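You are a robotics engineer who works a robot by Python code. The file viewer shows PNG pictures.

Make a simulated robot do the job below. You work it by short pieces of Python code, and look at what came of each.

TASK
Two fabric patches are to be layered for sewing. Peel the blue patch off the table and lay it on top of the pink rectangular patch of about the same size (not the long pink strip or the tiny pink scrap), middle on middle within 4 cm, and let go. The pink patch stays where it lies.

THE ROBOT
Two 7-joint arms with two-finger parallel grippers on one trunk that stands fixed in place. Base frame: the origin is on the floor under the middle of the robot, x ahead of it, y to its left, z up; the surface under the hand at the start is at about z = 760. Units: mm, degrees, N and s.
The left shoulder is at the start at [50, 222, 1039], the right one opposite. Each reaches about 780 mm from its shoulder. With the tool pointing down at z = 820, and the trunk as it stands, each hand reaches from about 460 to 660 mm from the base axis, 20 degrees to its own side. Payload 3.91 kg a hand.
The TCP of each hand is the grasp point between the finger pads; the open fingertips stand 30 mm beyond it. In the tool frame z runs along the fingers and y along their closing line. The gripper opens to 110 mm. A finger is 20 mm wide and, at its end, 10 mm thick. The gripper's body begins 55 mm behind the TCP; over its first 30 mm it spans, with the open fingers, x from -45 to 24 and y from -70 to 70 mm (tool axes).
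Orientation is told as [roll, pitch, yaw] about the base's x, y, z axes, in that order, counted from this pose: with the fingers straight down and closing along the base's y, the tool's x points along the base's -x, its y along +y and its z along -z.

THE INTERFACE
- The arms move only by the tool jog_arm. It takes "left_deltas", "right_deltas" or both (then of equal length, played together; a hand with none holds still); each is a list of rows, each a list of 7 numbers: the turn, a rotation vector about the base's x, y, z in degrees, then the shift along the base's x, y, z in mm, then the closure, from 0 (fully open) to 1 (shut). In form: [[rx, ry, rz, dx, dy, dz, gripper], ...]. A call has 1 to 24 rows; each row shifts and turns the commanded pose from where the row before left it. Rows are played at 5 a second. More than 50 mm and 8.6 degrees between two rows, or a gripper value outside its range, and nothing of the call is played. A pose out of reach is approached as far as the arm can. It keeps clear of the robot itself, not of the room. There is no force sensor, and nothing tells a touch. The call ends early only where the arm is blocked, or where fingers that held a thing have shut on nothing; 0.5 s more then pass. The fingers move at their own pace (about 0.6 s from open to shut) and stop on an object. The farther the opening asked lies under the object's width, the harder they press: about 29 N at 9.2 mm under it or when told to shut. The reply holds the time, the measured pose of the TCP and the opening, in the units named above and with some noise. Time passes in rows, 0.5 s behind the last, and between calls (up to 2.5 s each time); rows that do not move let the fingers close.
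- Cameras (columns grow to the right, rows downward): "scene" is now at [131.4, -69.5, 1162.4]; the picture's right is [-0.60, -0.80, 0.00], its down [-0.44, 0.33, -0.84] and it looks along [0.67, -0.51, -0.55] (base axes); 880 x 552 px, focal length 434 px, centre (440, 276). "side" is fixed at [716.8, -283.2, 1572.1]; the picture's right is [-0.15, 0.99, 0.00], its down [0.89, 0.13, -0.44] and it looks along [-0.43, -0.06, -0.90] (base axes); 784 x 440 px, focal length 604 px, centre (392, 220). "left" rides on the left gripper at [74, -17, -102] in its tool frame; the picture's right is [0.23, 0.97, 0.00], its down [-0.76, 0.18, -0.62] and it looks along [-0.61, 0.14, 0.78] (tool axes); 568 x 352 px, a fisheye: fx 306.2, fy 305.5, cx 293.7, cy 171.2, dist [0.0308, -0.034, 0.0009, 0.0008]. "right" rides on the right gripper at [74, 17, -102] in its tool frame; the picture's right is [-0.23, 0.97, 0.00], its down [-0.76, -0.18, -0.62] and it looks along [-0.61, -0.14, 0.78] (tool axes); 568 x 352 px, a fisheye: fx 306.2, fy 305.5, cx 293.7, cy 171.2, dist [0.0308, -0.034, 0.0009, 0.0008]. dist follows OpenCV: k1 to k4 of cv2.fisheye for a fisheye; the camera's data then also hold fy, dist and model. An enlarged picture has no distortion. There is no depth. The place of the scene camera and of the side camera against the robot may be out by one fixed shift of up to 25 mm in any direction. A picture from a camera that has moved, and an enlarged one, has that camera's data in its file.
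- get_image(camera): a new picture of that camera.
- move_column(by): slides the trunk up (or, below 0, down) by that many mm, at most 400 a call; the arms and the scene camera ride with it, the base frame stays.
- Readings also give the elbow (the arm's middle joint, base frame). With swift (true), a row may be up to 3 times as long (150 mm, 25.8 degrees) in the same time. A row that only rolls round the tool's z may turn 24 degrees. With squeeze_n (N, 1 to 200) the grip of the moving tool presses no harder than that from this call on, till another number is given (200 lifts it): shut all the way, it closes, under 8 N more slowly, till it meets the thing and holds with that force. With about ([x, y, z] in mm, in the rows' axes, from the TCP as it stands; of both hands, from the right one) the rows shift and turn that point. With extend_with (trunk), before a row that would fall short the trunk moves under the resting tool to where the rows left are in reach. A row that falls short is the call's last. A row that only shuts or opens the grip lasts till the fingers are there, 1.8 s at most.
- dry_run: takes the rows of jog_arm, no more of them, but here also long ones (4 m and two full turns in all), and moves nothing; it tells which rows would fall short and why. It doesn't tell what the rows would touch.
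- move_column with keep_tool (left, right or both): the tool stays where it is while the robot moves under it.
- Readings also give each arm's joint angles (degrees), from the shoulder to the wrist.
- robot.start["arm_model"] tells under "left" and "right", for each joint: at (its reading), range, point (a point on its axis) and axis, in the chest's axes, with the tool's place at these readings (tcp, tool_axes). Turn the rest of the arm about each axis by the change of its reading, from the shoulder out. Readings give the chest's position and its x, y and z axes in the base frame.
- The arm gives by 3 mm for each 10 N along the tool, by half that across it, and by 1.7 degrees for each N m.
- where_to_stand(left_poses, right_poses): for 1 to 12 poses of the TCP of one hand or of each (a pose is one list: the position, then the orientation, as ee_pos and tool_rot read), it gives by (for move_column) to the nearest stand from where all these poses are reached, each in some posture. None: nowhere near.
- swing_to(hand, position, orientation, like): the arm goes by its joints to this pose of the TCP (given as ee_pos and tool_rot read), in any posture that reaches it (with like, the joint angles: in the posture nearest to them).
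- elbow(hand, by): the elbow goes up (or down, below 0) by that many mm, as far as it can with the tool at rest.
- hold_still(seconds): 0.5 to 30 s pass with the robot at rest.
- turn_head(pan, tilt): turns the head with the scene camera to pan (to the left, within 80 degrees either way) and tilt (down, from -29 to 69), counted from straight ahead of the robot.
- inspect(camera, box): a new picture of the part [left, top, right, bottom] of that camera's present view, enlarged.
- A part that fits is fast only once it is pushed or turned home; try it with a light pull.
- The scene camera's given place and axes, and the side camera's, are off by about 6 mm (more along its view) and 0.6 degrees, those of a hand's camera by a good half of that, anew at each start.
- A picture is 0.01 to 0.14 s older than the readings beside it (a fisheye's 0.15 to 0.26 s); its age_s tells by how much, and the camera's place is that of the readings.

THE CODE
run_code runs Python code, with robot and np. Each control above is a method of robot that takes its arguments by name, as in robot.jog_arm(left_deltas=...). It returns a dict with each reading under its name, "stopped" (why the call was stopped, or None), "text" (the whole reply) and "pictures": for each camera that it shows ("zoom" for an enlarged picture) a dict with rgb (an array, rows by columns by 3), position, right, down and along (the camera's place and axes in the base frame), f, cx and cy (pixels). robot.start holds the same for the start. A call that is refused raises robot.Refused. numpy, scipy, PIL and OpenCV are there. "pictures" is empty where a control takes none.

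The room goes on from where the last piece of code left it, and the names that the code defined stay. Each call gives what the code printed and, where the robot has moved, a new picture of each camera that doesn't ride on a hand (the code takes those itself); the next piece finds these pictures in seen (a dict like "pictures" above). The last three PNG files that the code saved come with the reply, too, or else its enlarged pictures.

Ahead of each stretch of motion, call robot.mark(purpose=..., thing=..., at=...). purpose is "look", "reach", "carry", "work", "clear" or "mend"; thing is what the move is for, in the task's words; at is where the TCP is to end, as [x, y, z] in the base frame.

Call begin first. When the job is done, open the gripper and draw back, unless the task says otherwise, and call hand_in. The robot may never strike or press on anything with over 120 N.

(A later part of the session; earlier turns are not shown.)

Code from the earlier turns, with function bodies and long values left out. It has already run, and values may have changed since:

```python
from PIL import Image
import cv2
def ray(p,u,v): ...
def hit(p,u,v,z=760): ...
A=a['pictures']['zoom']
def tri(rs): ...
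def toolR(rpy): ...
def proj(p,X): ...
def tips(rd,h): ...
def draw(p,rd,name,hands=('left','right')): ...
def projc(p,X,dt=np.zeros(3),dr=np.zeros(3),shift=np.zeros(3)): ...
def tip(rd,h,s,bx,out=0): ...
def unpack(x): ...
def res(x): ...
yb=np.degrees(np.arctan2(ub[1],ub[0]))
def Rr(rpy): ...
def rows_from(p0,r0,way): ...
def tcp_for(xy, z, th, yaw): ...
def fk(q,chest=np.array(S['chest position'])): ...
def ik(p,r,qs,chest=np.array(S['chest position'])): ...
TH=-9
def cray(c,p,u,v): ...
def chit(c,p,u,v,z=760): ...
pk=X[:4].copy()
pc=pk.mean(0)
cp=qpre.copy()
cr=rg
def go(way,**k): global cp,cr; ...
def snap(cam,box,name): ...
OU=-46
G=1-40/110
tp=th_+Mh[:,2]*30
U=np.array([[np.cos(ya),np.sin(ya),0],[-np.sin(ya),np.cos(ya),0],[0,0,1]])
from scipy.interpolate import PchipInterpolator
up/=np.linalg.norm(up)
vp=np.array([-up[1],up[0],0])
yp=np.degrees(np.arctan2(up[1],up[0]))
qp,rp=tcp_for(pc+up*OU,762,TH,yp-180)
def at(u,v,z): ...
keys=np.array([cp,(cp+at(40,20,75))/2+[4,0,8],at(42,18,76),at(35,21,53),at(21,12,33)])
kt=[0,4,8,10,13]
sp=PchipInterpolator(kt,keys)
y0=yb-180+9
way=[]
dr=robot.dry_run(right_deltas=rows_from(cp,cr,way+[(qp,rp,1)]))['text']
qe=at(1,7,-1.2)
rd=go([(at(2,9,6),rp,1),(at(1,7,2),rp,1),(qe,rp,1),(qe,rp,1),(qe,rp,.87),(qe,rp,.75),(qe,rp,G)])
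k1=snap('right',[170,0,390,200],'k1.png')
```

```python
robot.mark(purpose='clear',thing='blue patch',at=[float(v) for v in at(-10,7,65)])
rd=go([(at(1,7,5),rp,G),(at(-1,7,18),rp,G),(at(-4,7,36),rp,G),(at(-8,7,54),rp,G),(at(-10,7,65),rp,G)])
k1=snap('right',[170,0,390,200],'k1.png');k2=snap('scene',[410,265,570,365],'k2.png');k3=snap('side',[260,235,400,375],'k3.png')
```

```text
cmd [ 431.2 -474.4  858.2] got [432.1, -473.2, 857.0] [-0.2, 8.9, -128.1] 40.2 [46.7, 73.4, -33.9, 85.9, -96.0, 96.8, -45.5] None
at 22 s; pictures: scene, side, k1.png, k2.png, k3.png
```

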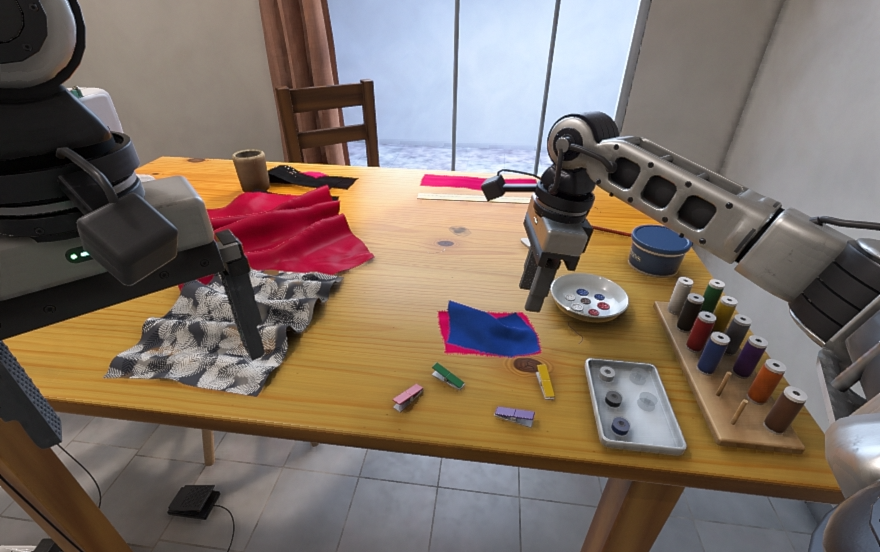

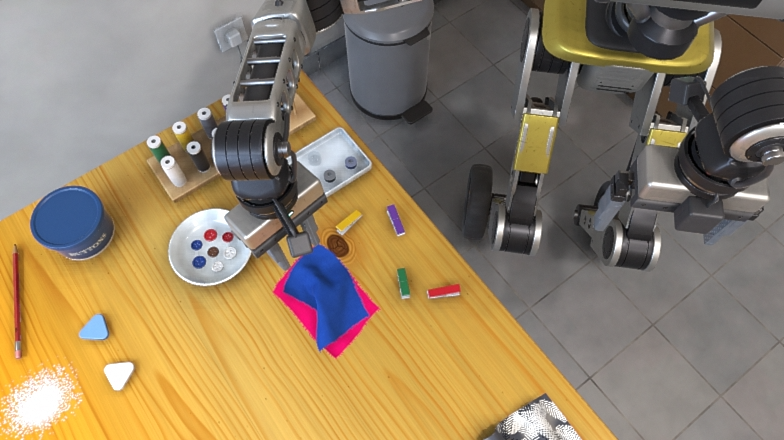

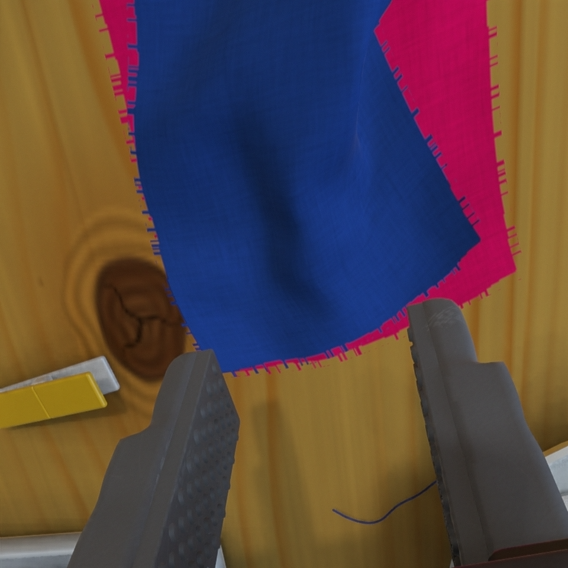

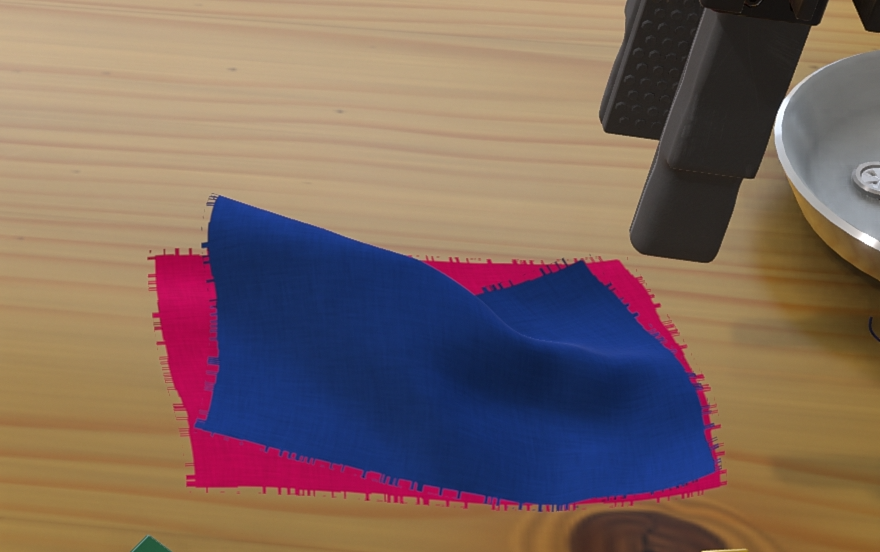

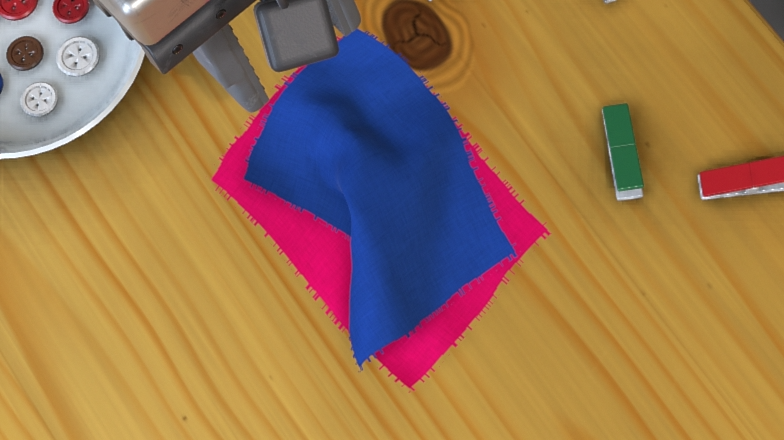

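```python
UP=np.array([up,vp,[0,0,1]]);p0=np.array([pc[0],pc[1],760])
def loc(x): return UP@(x-p0)
for n,s_,d_ in [('far right',(218,196),(360,366)),('far left',(200,428),(515,255)),('near right',(582,262),(246,177)),('near left',(716,470),(357,30))]:
    x,e=tri([cray('scene',k2,*s_),cray('side',k3,*d_)]);print(n,loc(x),e)
print('edge under',loc(chit('side',k3,351,237,762)),loc(chit('right',k1,375,32,762)))
m1=robot.get_image(camera='right')['pictures']['right'];Image.fromarray(m1['rgb']).resize((1136,704),Image.LANCZOS).save('h1.png')
m2=snap('scene',[425,285,555,365],'k2.png');m3=snap('left',[0,0,130,130],'k3.png')
```

```text
far right [ 53.9 -55.6  17. ] [np.float64(0.2), np.float64(0.2)]
far left [60.  27.1  3.2] [np.float64(0.1), np.float64(0.1)]
near right [-48.3 -36.7   8.2] [np.float64(0.0), np.float64(0.0)]
near left [-69.7  46.2   6.6] [np.float64(0.7), np.float64(0.7)]
edge under [  3.4 -19.9   2. ] [  3.9 -18.1   2. ]
at 22 s; pictures: h1.png, k2.png, k3.png
```

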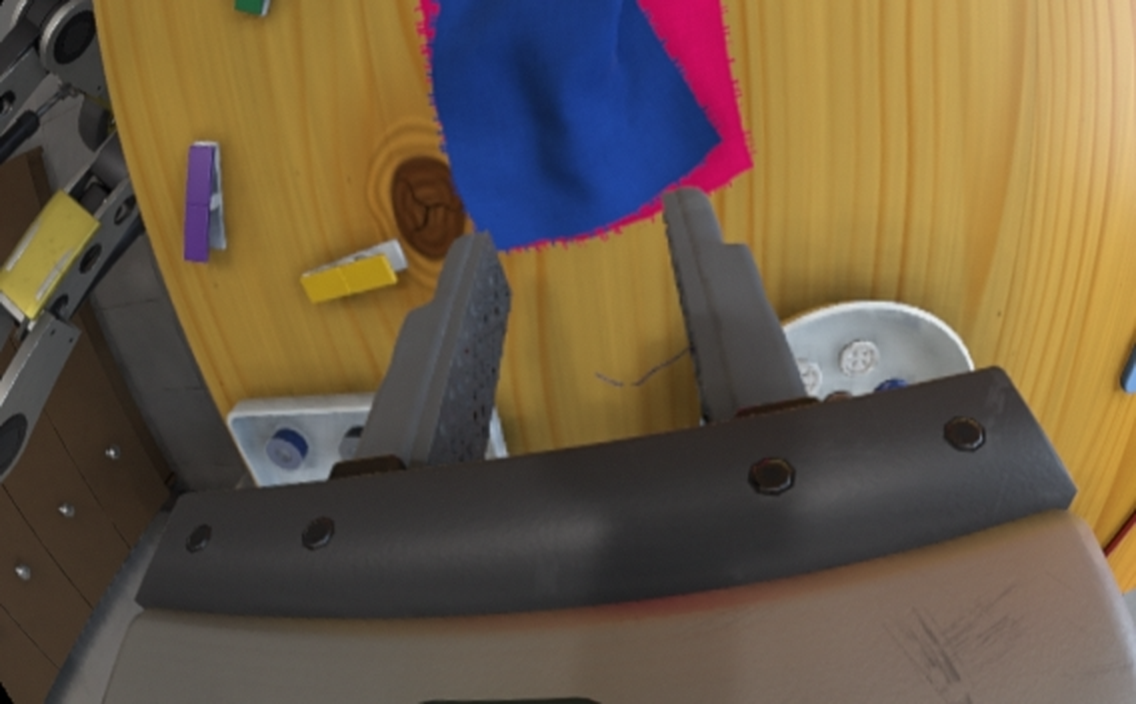

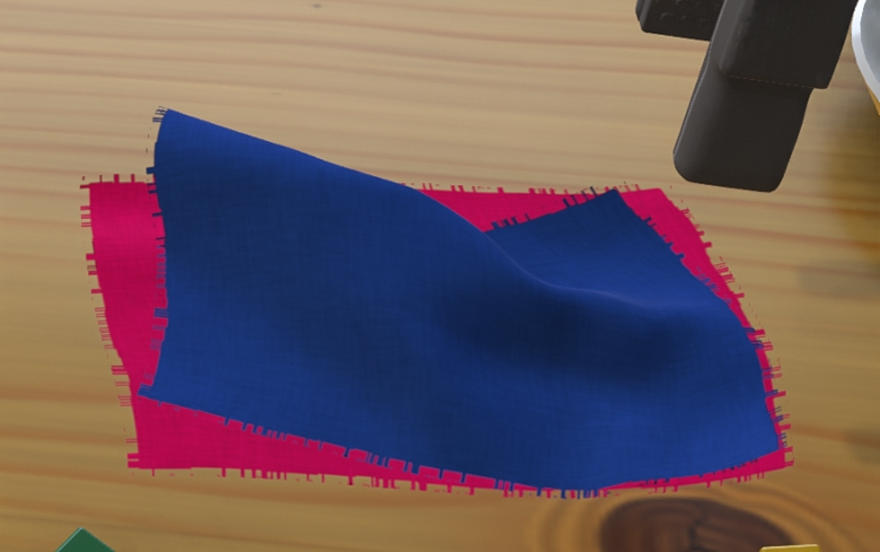

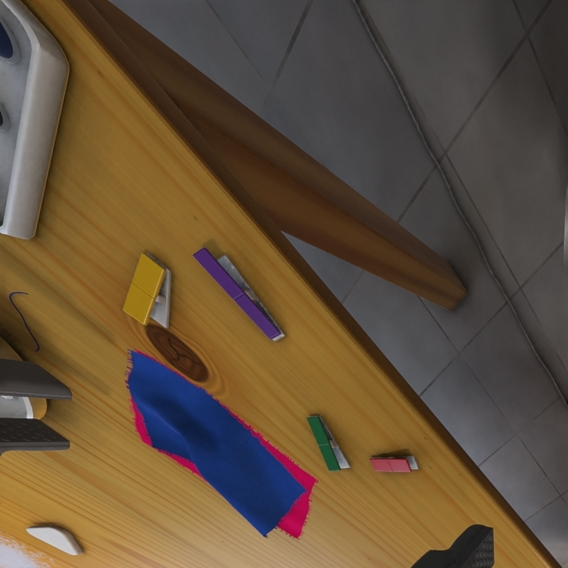

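```python
def W(u,v,z): return p0+up*u+vp*v+np.array([0,0,z])
ym=yp-10-270
rm=Rr([0,0,ym]);qm=W(2.5,-31,30+42)
s0=cp.copy();n=14
w=np.array([.4,.85]+[1]*10+[.8,.4]);ss=np.cumsum(w)/w.sum()
G2=1-80/110
way=[(s0+(qm-s0)*s,Rr([0,-TH*(1-s),yp-180+(ym-yp+180)*s]),G+(G2-G)*min(1,(i+1)/8)) for i,s in enumerate(ss)]
print(np.linalg.norm(np.array(rows_from(cp,cr,way))[:,:3],axis=1).max())
dr=robot.dry_run(right_deltas=rows_from(cp,cr,way+[(W(2.5,-31,29),rm,G2)]))['text'];print(dr)
if dr.startswith('every'):
    robot.mark(purpose='mend',thing='blue patch',at=[float(v) for v in W(2.5,-31,30)])
    rd=go(way)
    m1=robot.get_image(camera='right')['pictures']['right'];Image.fromarray(m1['rgb']).resize((1136,704),Image.LANCZOS).save('h1.png')
    k1=snap('right',[150,0,430,200],'k1.png');k2=snap('scene',[410,265,570,365],'k2.png')
```

```text
8.06453994861441
every row is in reach
cmd [ 499.9 -447.8  832. ] got [500.1, -447.7, 831.6] [0.0, 0.0, 131.8] 79.4 [58.0, 52.5, -37.7, 69.5, -117.8, 106.0, 52.3] None
at 25 s; pictures: scene, side, h1.png, k1.png, k2.png
```

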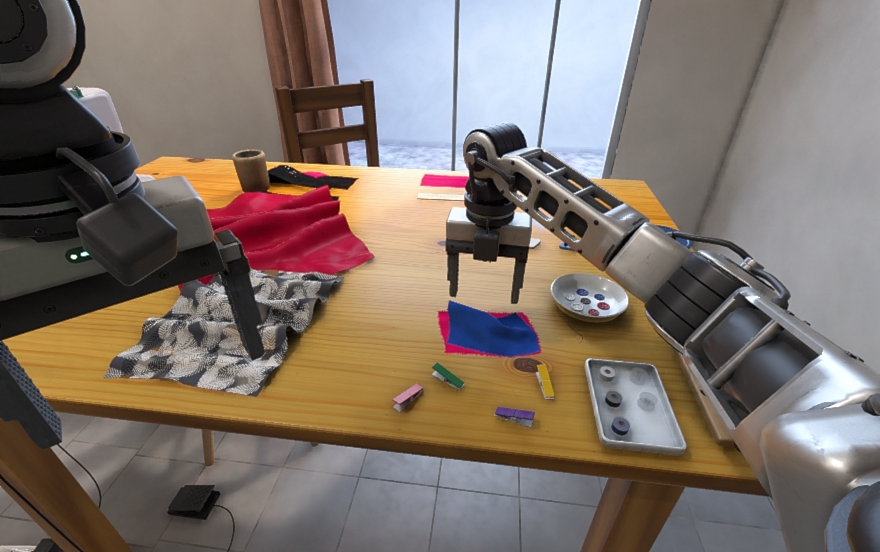

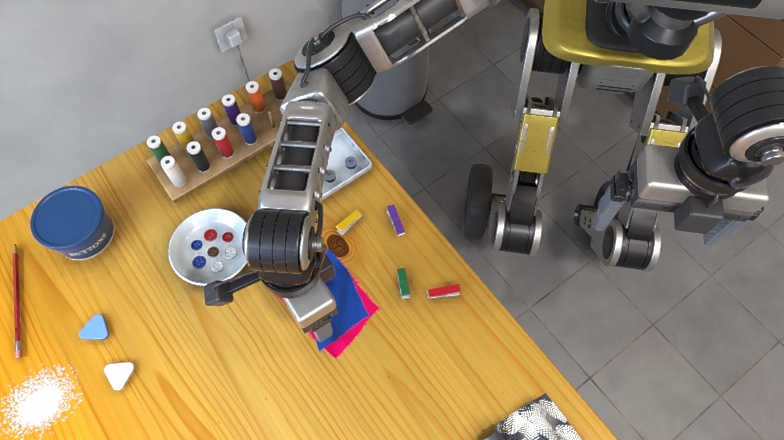

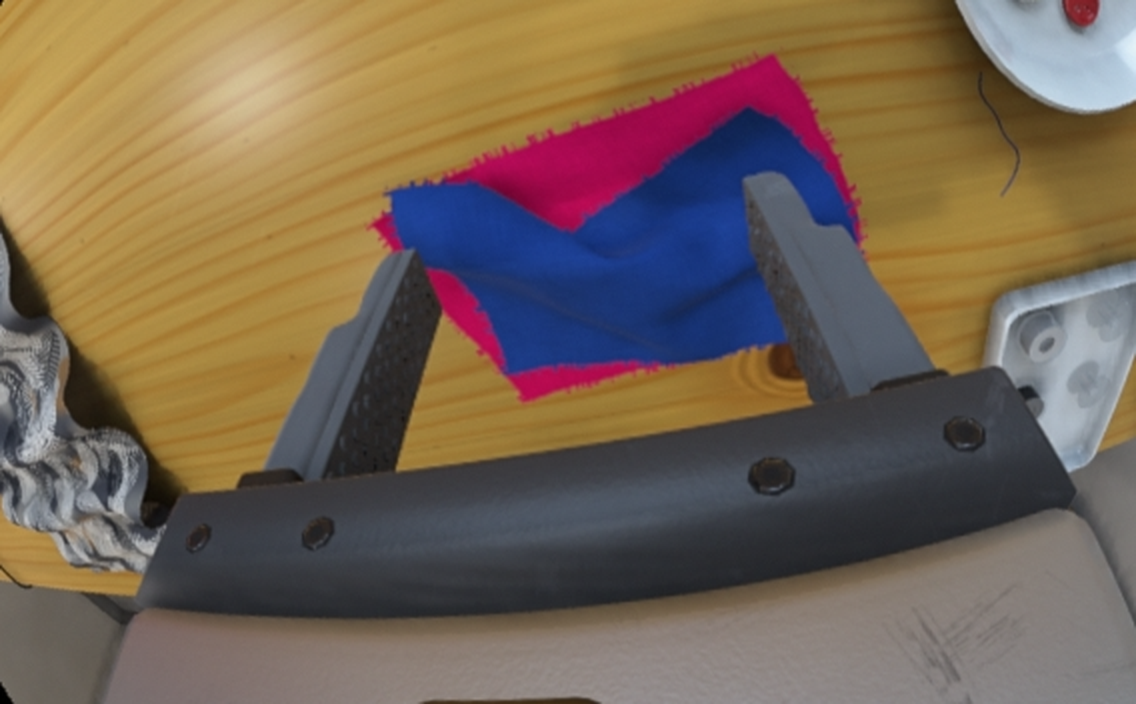

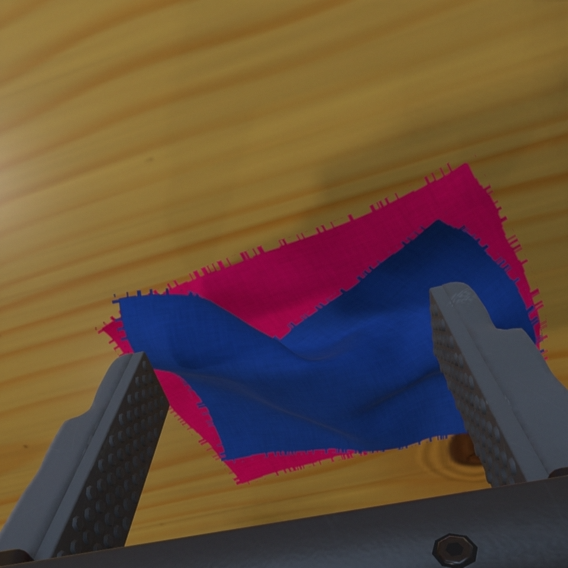

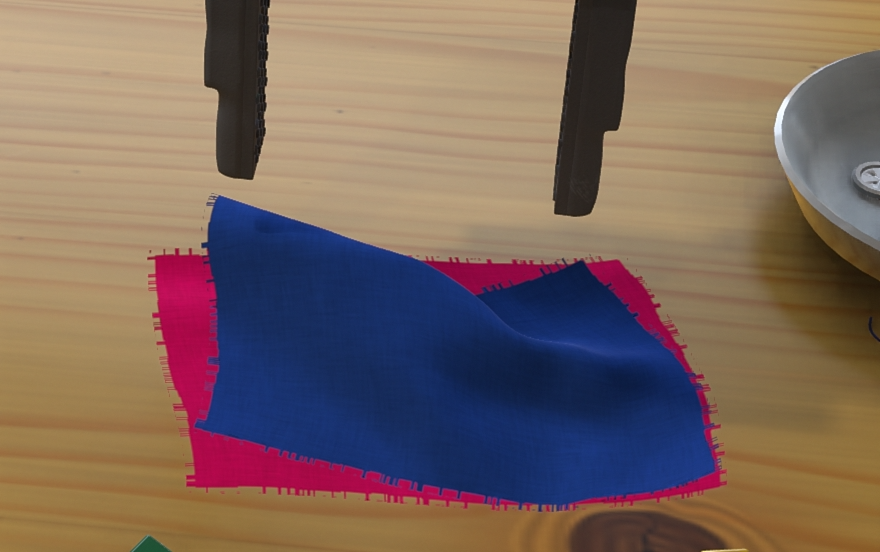

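```python
G3=1-84/110
rd=go([(W(2.5,-31,62),rm,G2),(W(2.5,-31,50),rm,G2),(W(3.5,-31,40),rm,G3),(W(4.5,-31,33),rm,G3),(W(4.5,-31,29.8),rm,G3)])
k1=snap('right',[150,0,430,200],'k1.png');k2=snap('scene',[410,265,570,365],'k2.png')
```

```text
cmd [ 501.2 -446.2  789.8] got [502.4, -446.8, 791.9] [0.0, 0.3, 132.1] 83.6 [53.9, 51.8, -38.6, 68.5, -118.5, 100.5, 51.9] None
at 27 s; pictures: scene, side, k1.png, k2.png
```

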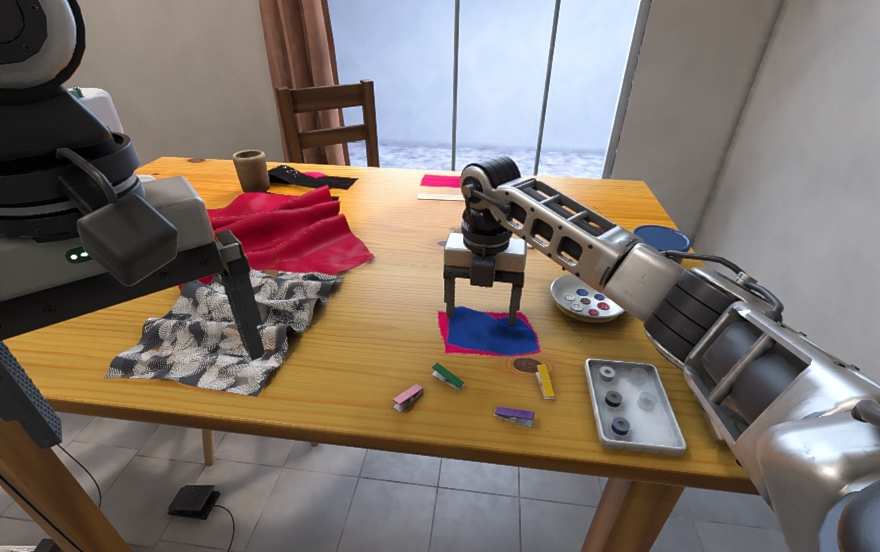

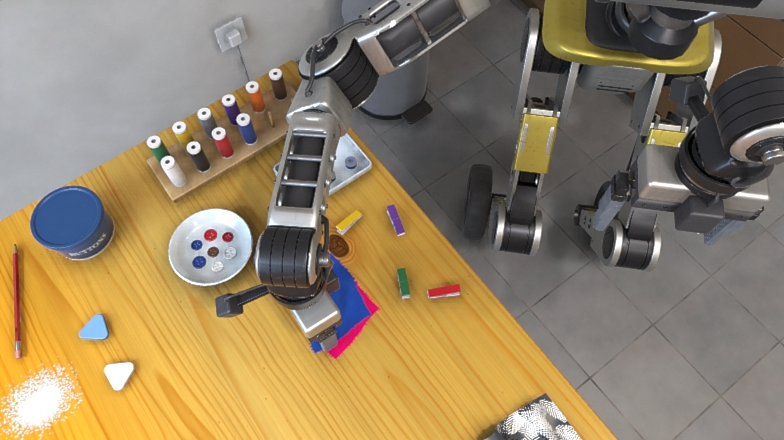

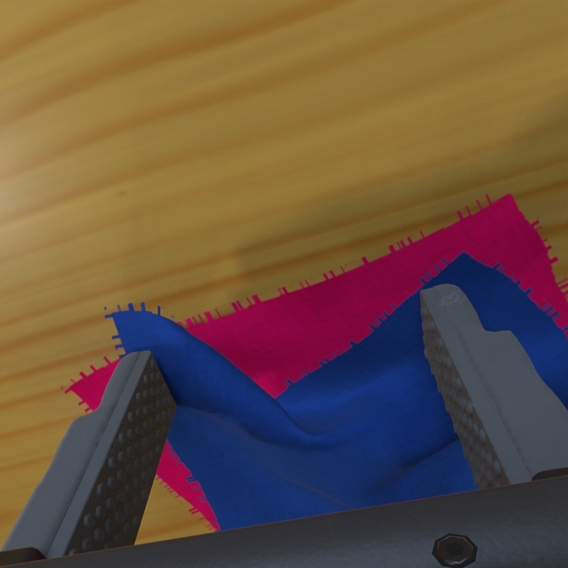

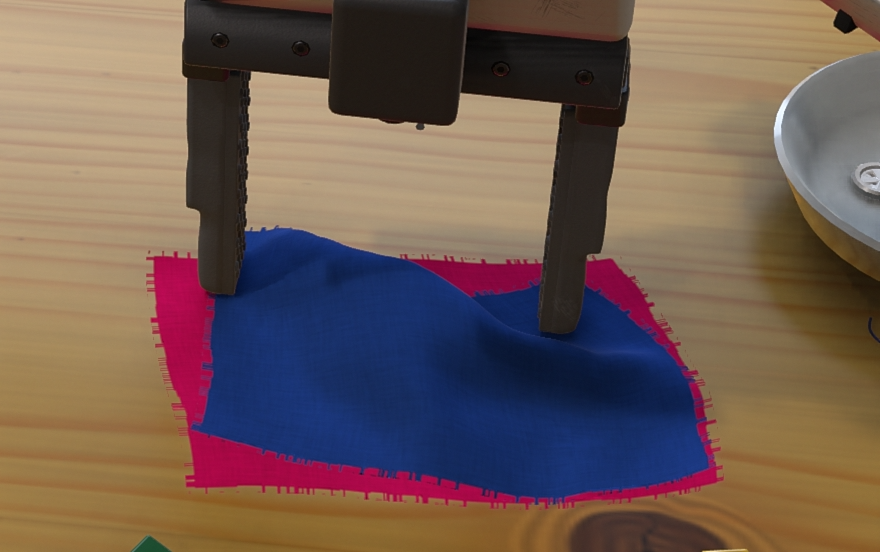

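```python
rd=go([(cp,rm,1-o/110) for o in (90,96,102,109)])
k1=snap('right',[130,0,450,210],'k1.png');k2=snap('scene',[410,265,570,365],'k2.png');k3=snap('side',[260,235,400,375],'k3.png')
```

```text
cmd [ 501.2 -446.2  789.8] got [502.1, -446.3, 791.9] [0.0, 0.3, 132.2] 109.2 [54.0, 51.7, -38.6, 68.4, -118.5, 100.5, 51.9] None
at 28 s; pictures: scene, side, k1.png, k2.png, k3.png
```

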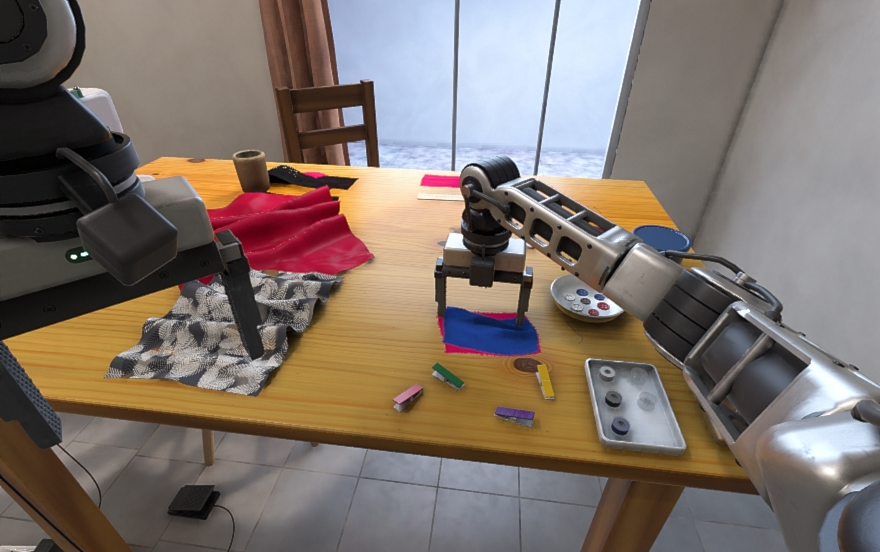

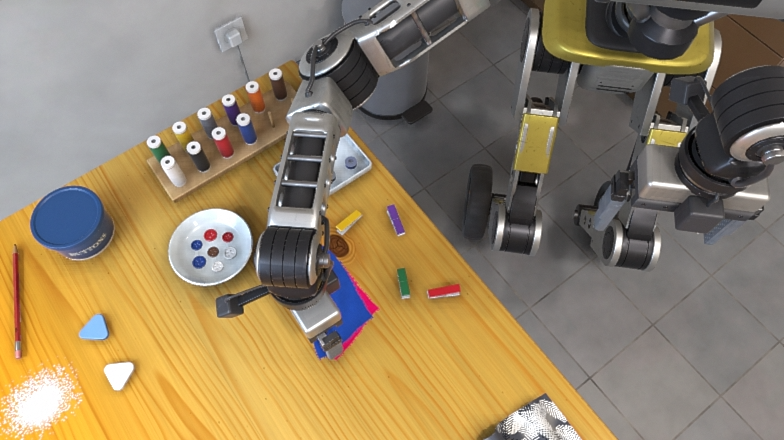

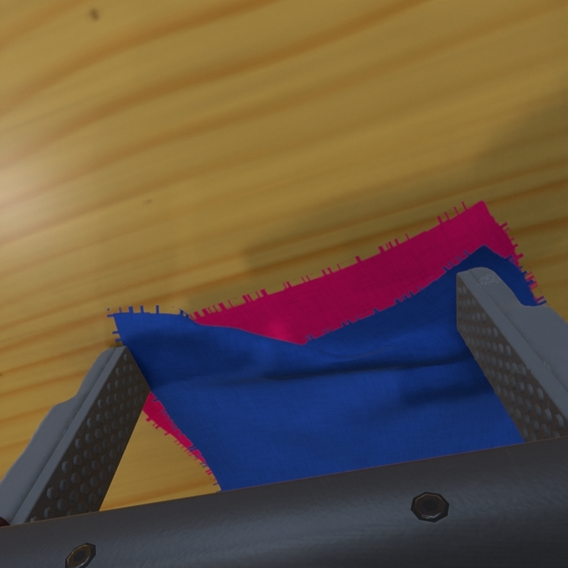

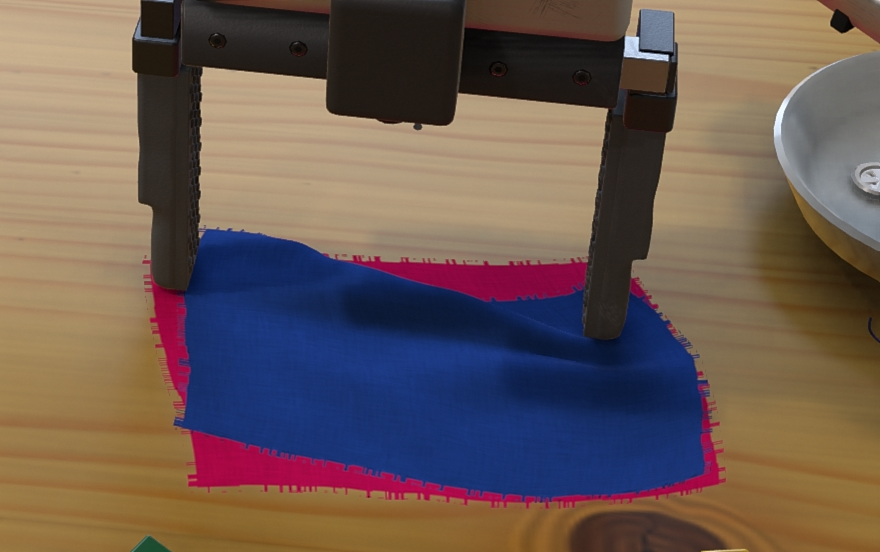

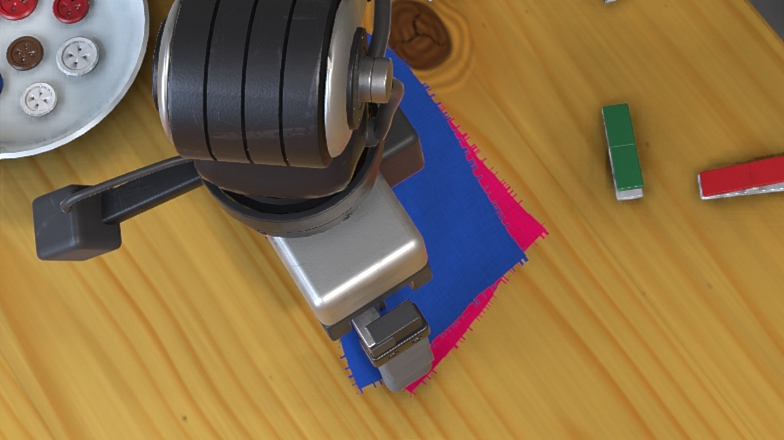

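```python
robot.mark(purpose='clear',thing='blue patch',at=[float(v) for v in W(4.5,-35,80)])
G4=1-109/110
rd=go([(W(4.5,-31,35),rm,G4),(W(4.5,-31,47),rm,G4),(W(4.5,-32,64),rm,0),(W(4.5,-35,80),rm,0)])
k1=snap('right',[150,0,450,210],'k1.png');k2=snap('scene',[410,265,570,365],'k2.png');k3=snap('side',[260,235,400,375],'k3.png')
```

```text
cmd [ 504.3 -448.7  840. ] got [504.7, -448.1, 838.9] [0.0, 0.2, 132.2] 109.6 [60.0, 52.0, -38.6, 68.2, -117.9, 106.6, 51.6] None
at 29 s; pictures: scene, side, k1.png, k2.png, k3.png
```

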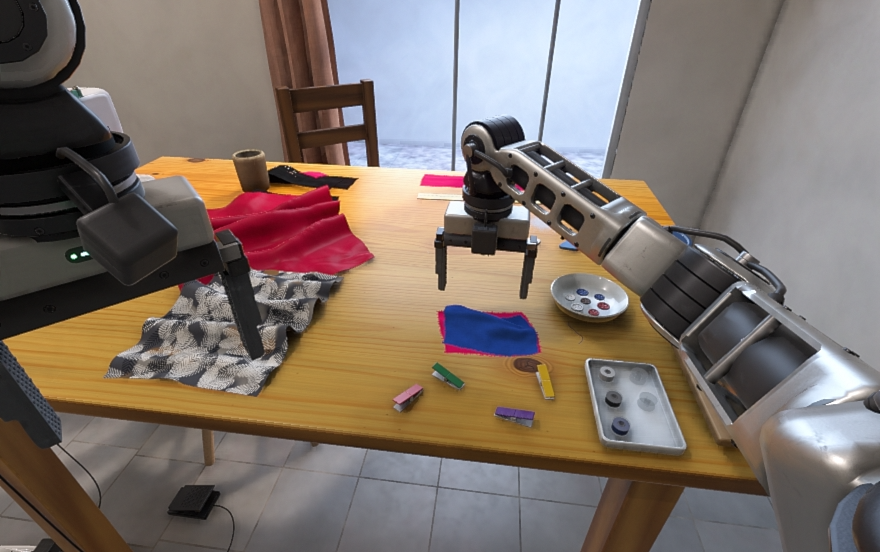

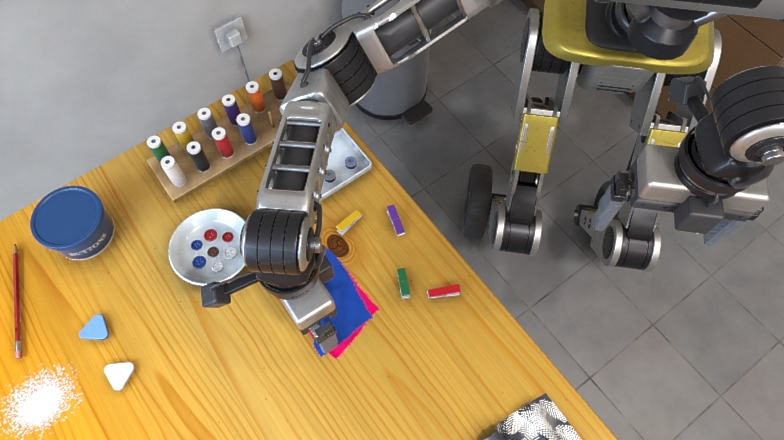

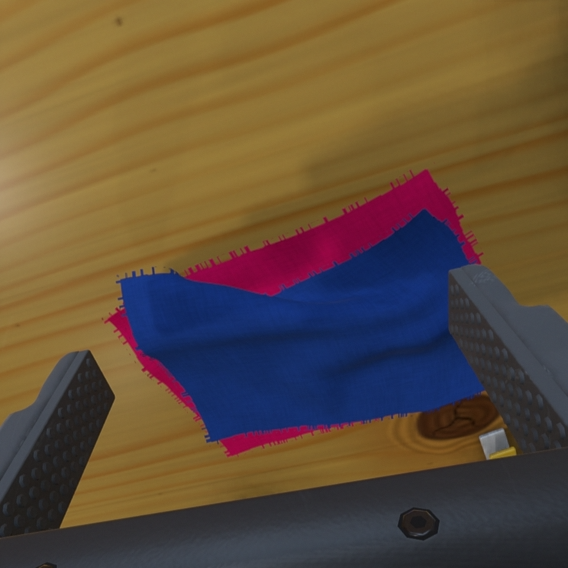

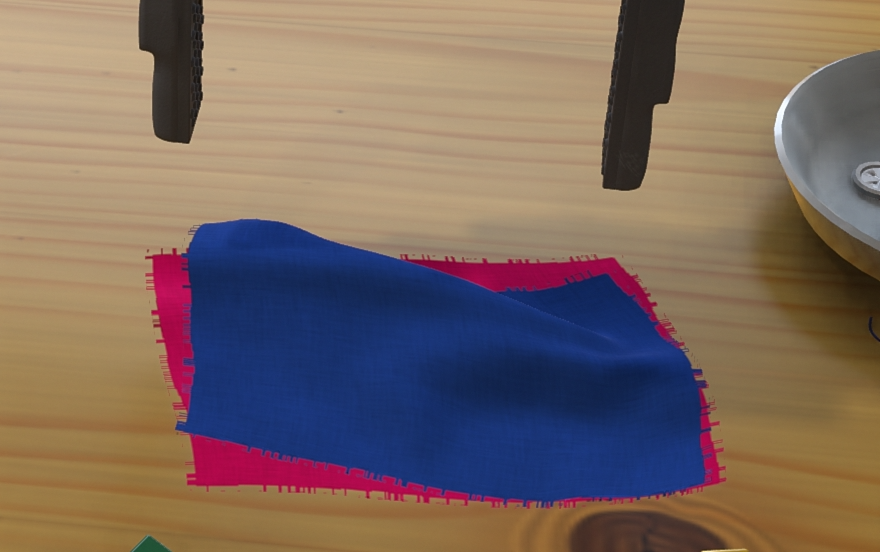

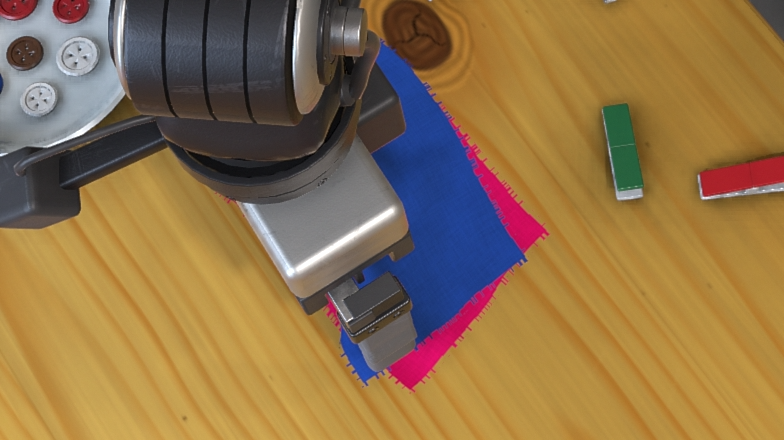

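```python
for n,s_,d_ in [('far right',(198,226),(120,278)),('far left',(180,428),(210,441)),('near right',(605,275),(425,209)),('crest',(275,221),(180,273)),('pink nr',(612,259),(428,171)),('pink fr',(151,254),(108,320)),('pink fl',(192,485),(231,455))]:
    x,e=tri([cray('scene',k2,*s_),cray('right',k1,*d_)]);print(n,loc(x),e)
for s_ in [(330,243),(400,259),(450,275),(500,293)]:
    print(s_,[loc(chit('scene',k2,*s_,760+z)) for z in (5,10,15,20)])
for d_ in [(200,280),(235,288),(270,296),(320,301)]:
    print(d_,[loc(chit('right',k1,*d_,760+z)) for z in (5,10,15)])
n1=snap('right',[195,50,405,180],'k1.png');n2=snap('scene',[430,295,550,362],'k2.png');n3=snap('left',[0,5,65,120],'k3.png')
```

```text
far right [ 58.6 -57.4   4. ] [np.float64(1.2), np.float64(1.2)]
far left [64.5 30.   5.5] [np.float64(0.6), np.float64(0.6)]
near right [-55.5 -36.2   3.8] [np.float64(0.4), np.float64(0.4)]
crest [ 35.5 -51.9   9.8] [np.float64(2.3), np.float64(2.3)]
pink nr [-59.4 -47.1   1. ] [np.float64(0.4), np.float64(0.4)]
pink fr [ 72.6 -44.2   4.3] [np.float64(0.6), np.float64(0.6)]
pink fl [61.4 46.3  0.9] [np.float64(0.7), np.float64(0.7)]
(330, 243) [array([ 21.9, -49.1,   5. ]), array([ 22.4, -42.6,  10. ]), array([ 23. , -36.2,  15. ]), array([ 23.5, -29.7,  20. ])]
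(400, 259) [array([  2.4, -41.8,   5. ]), array([  3.2, -35.4,  10. ]), array([  4., -29.,  15.]), array([  4.7, -22.7,  20. ])]
(450, 275) [array([-11.1, -34.5,   5. ]), array([-10.2, -28.3,  10. ]), array([ -9.2, -22. ,  15. ]), array([ -8.3, -15.7,  20. ])]
(500, 293) [array([-24.2, -26.6,   5. ]), array([-23.2, -20.4,  10. ]), array([-22.1, -14.2,  15. ]), array([-21.,  -8.,  20.])]
(200, 280) [array([ 29.1, -44.6,   5. ]), array([ 27.6, -46.3,  10. ]), array([ 26. , -47.9,  15. ])]
(235, 288) [array([ 18.1, -36.4,   5. ]), array([ 16.9, -38.3,  10. ]), array([ 15.7, -40.2,  15. ])]
(270, 296) [array([  6.9, -28.1,   5. ]), array([  6. , -30.2,  10. ]), array([  5.1, -32.3,  15. ])]
(320, 301) [array([-10.4, -18.4,   5. ]), array([-10.8, -20.7,  10. ]), array([-11.2, -23.1,  15. ])]
at 29 s; pictures: k1.png, k2.png, k3.png
```

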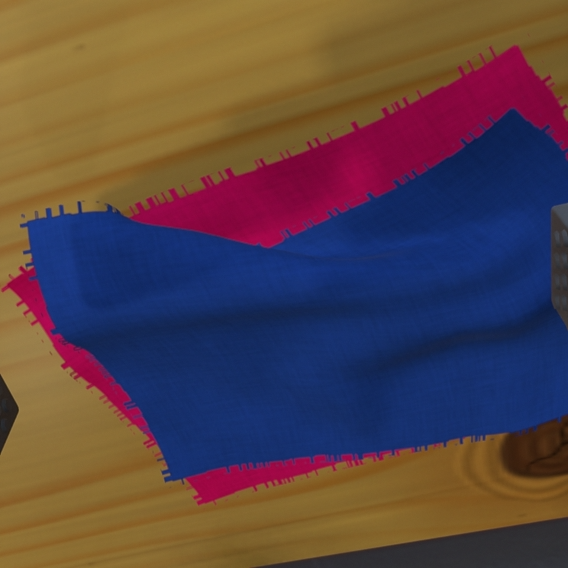

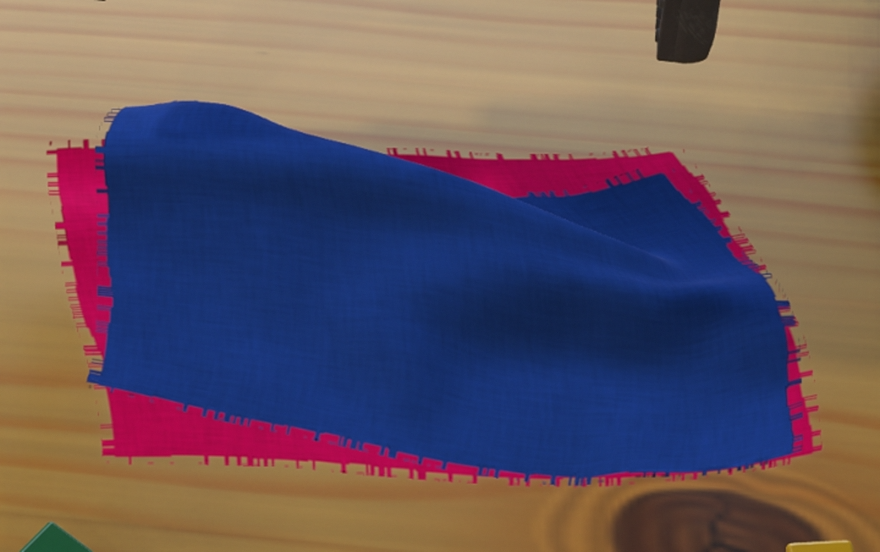

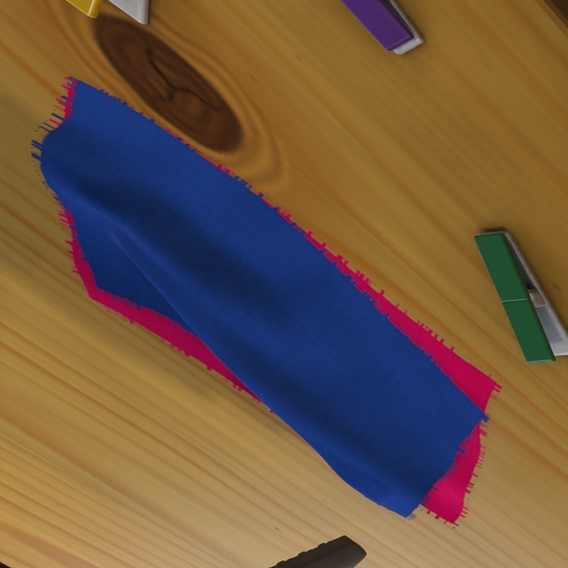

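```python
ym2=ym+80;rm2=Rr([0,0,ym2]);um,vm=-12.5,0.5
G5=1-45/110
s0=cp.copy();qm=W(um,vm,60)
w=np.array([.4,.85]+[1]*8+[.8,.4]);ss=np.cumsum(w)/w.sum()
way=[(s0+(qm-s0)*np.array([s,s,s*s]),Rr([0,0,ym+80*s]),G5*min(1,(i+1)/9)) for i,s in enumerate(ss)]
way+=[(W(um,vm,z),rm2,G5) for z in (50,40,33,30)]
dr=robot.dry_run(right_deltas=rows_from(cp,cr,way))['text'];print(dr)
if dr.startswith('every'):
    robot.mark(purpose='mend',thing='blue patch',at=[float(v) for v in way[-1][0]])
    rd=go(way)
    k1=snap('right',[150,0,430,200],'k1.png');k2=snap('scene',[410,265,570,365],'k2.png')
```

```text
every row is in reach
cmd [ 465.9 -440.3  790. ] got [464.0, -441.2, 792.8] [0.0, -0.1, -147.9] 45.1 [50.8, 60.7, -43.3, 80.3, -109.9, 97.6, -21.4] None
at 32 s; pictures: scene, side, k1.png, k2.png
```

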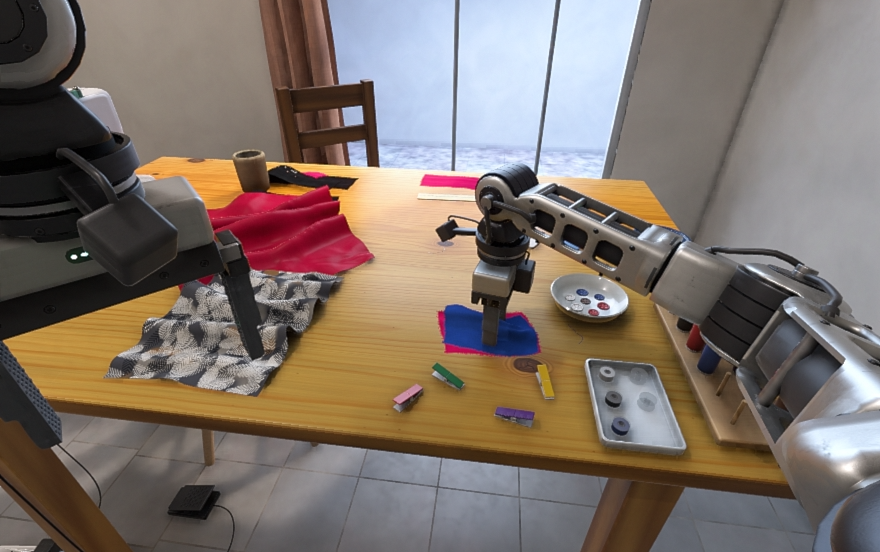

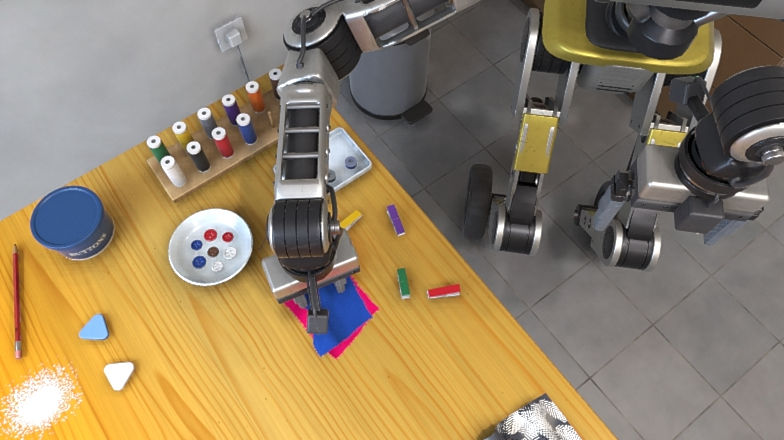

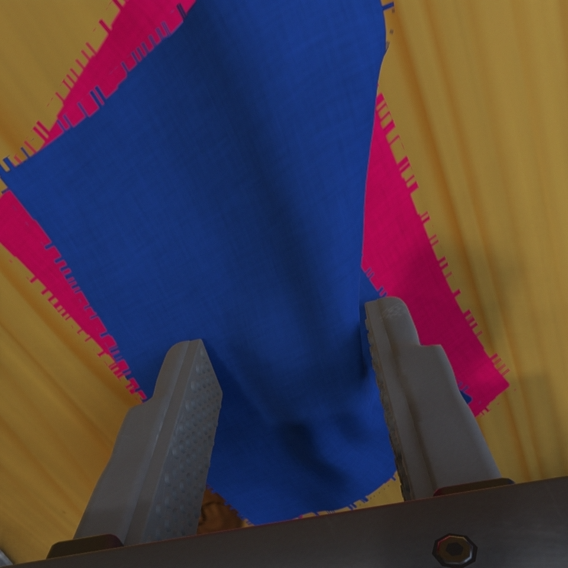

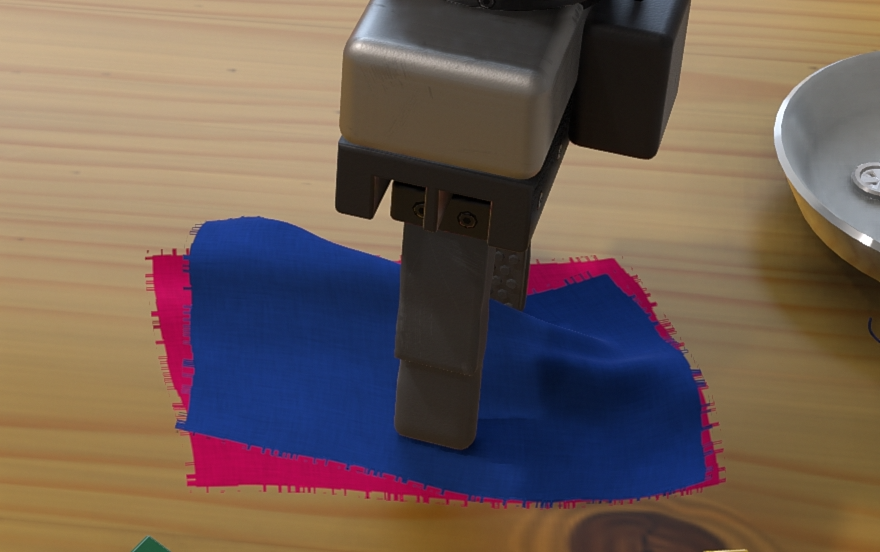

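```python
G6=1-67/110
rd=go([(cp,rm2,1-o/110) for o in (51,57,62,67)])
k1=snap('right',[150,0,430,200],'k1.png');k2=snap('scene',[410,265,570,365],'k2.png');k3=snap('side',[260,235,400,375],'k3.png')
```

```text
cmd [ 465.9 -440.3  790. ] got [465.1, -441.4, 792.5] [0.1, 0.3, -148.0] 67.0 [50.6, 60.9, -43.1, 80.3, -109.8, 97.2, -21.6] None
at 34 s; pictures: scene, side, k1.png, k2.png, k3.png
```

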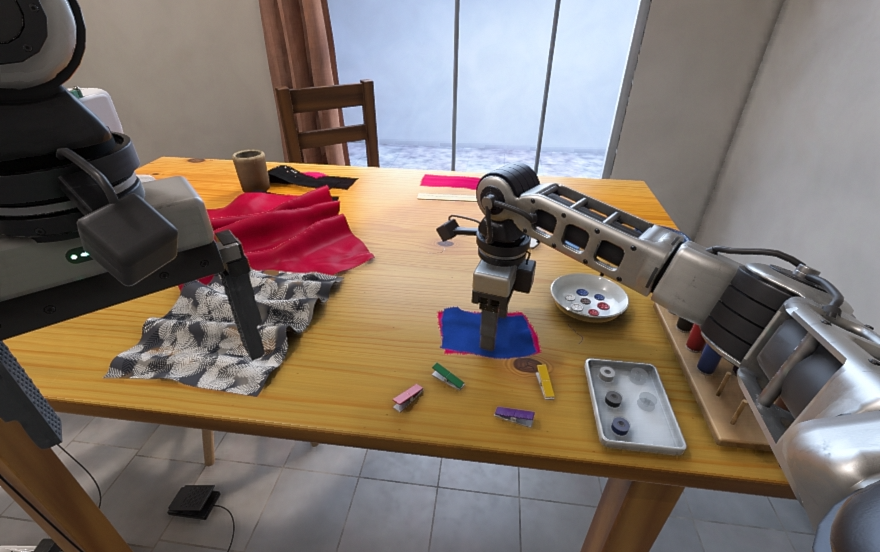

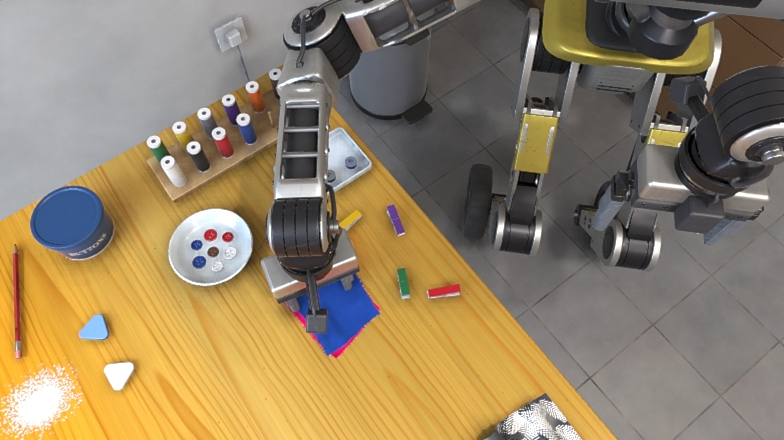

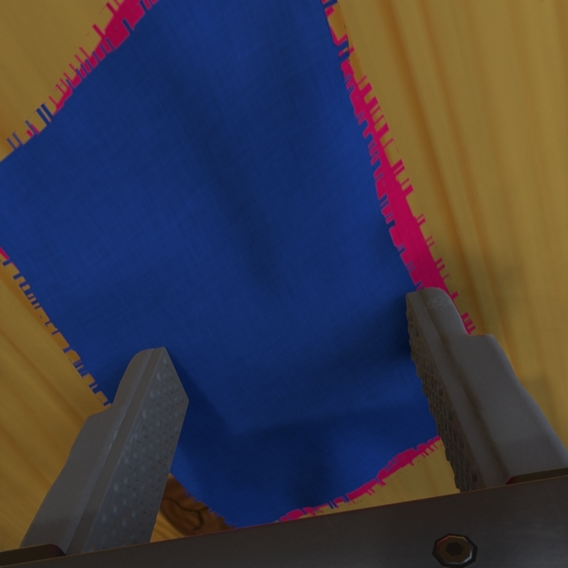

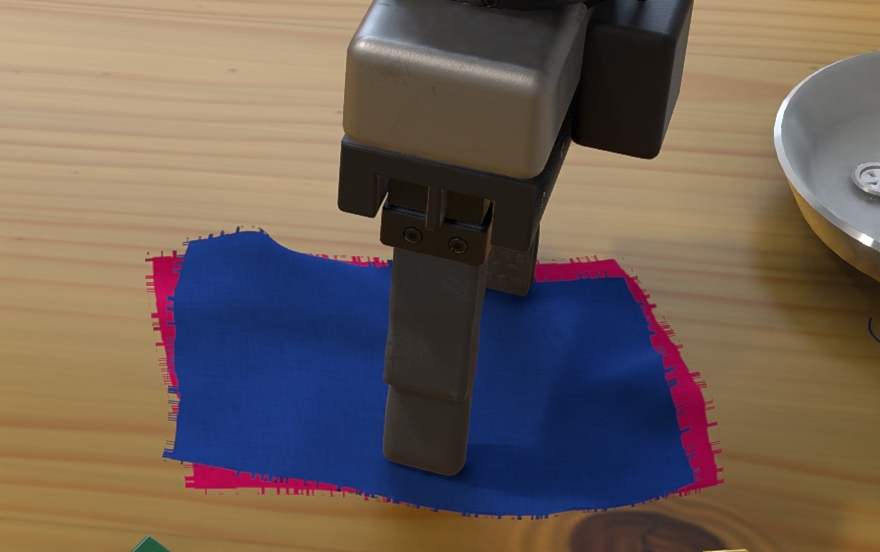

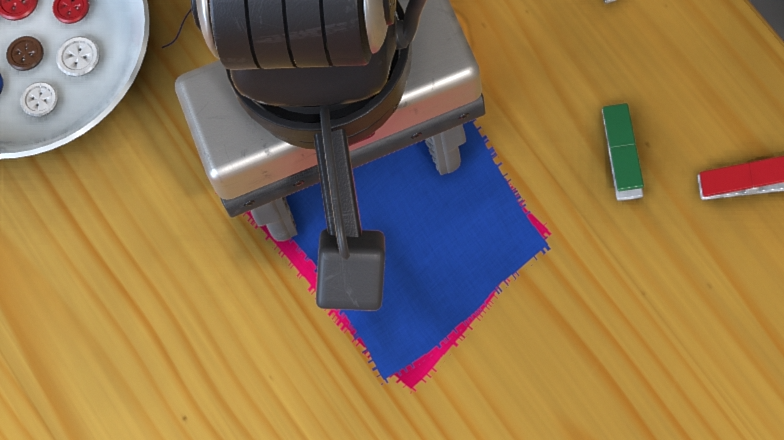

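```python
s0=cp.copy()
way=[(s0+np.array(d),rm2,g) for d,g in [((0,0,6),G6),((0,0,20),G6),((-3,0,44),G6),((-12,0,76),.15),((-28,0,108),0),((-46,0,132),0),((-56,0,142),0)]]
dr=robot.dry_run(right_deltas=rows_from(cp,cr,way))['text'];print(dr)
if dr.startswith('every'):
    robot.mark(purpose='clear',thing='blue patch',at=[float(v) for v in way[-1][0]])
    rd=go(way)
    k2=snap('scene',[410,265,570,365],'k2.png');k3=snap('side',[170,230,410,430],'k3.png')
    def blob(p,lo,hi):
        h=cv2.cvtColor(p['rgb'],cv2.COLOR_RGB2HSV);m=((h[...,0]>=lo)&(h[...,0]<=hi)&(h[...,1]>150)).astype(np.uint8)
        n,l,st,ce=cv2.connectedComponentsWithStats(m);i=1+np.argmax(st[1:,4])
        ct=max(cv2.findContours((l==i).astype(np.uint8),cv2.RETR_EXTERNAL,cv2.CHAIN_APPROX_NONE)[0],key=len)[:,0]
        w=np.float32([chit('side',p,*q,762)[:2] for q in ct]);M=cv2.moments(w);return np.array([M['m10'],M['m01']])/M['m00'],round(M['m00'])
    print('pink at start',blob(A,160,175),'blue at start',blob(A,100,125),'blue now',blob(k3,100,125))
```

```text
every row is in reach
cmd [ 409.9 -440.3  932. ] got [409.3, -438.3, 932.1] [0.0, 0.2, -148.0] 109.7 [67.5, 73.0, -46.2, 94.3, -95.1, 112.4, -14.3] None
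pink at start (array([ 471.6, -431.9]), 12897) blue at start (array([ 575.7, -537.6]), 12767) blue now (array([ 468.7, -427. ]), 11827)
at 36 s; pictures: scene, side, k2.png, k3.png
```

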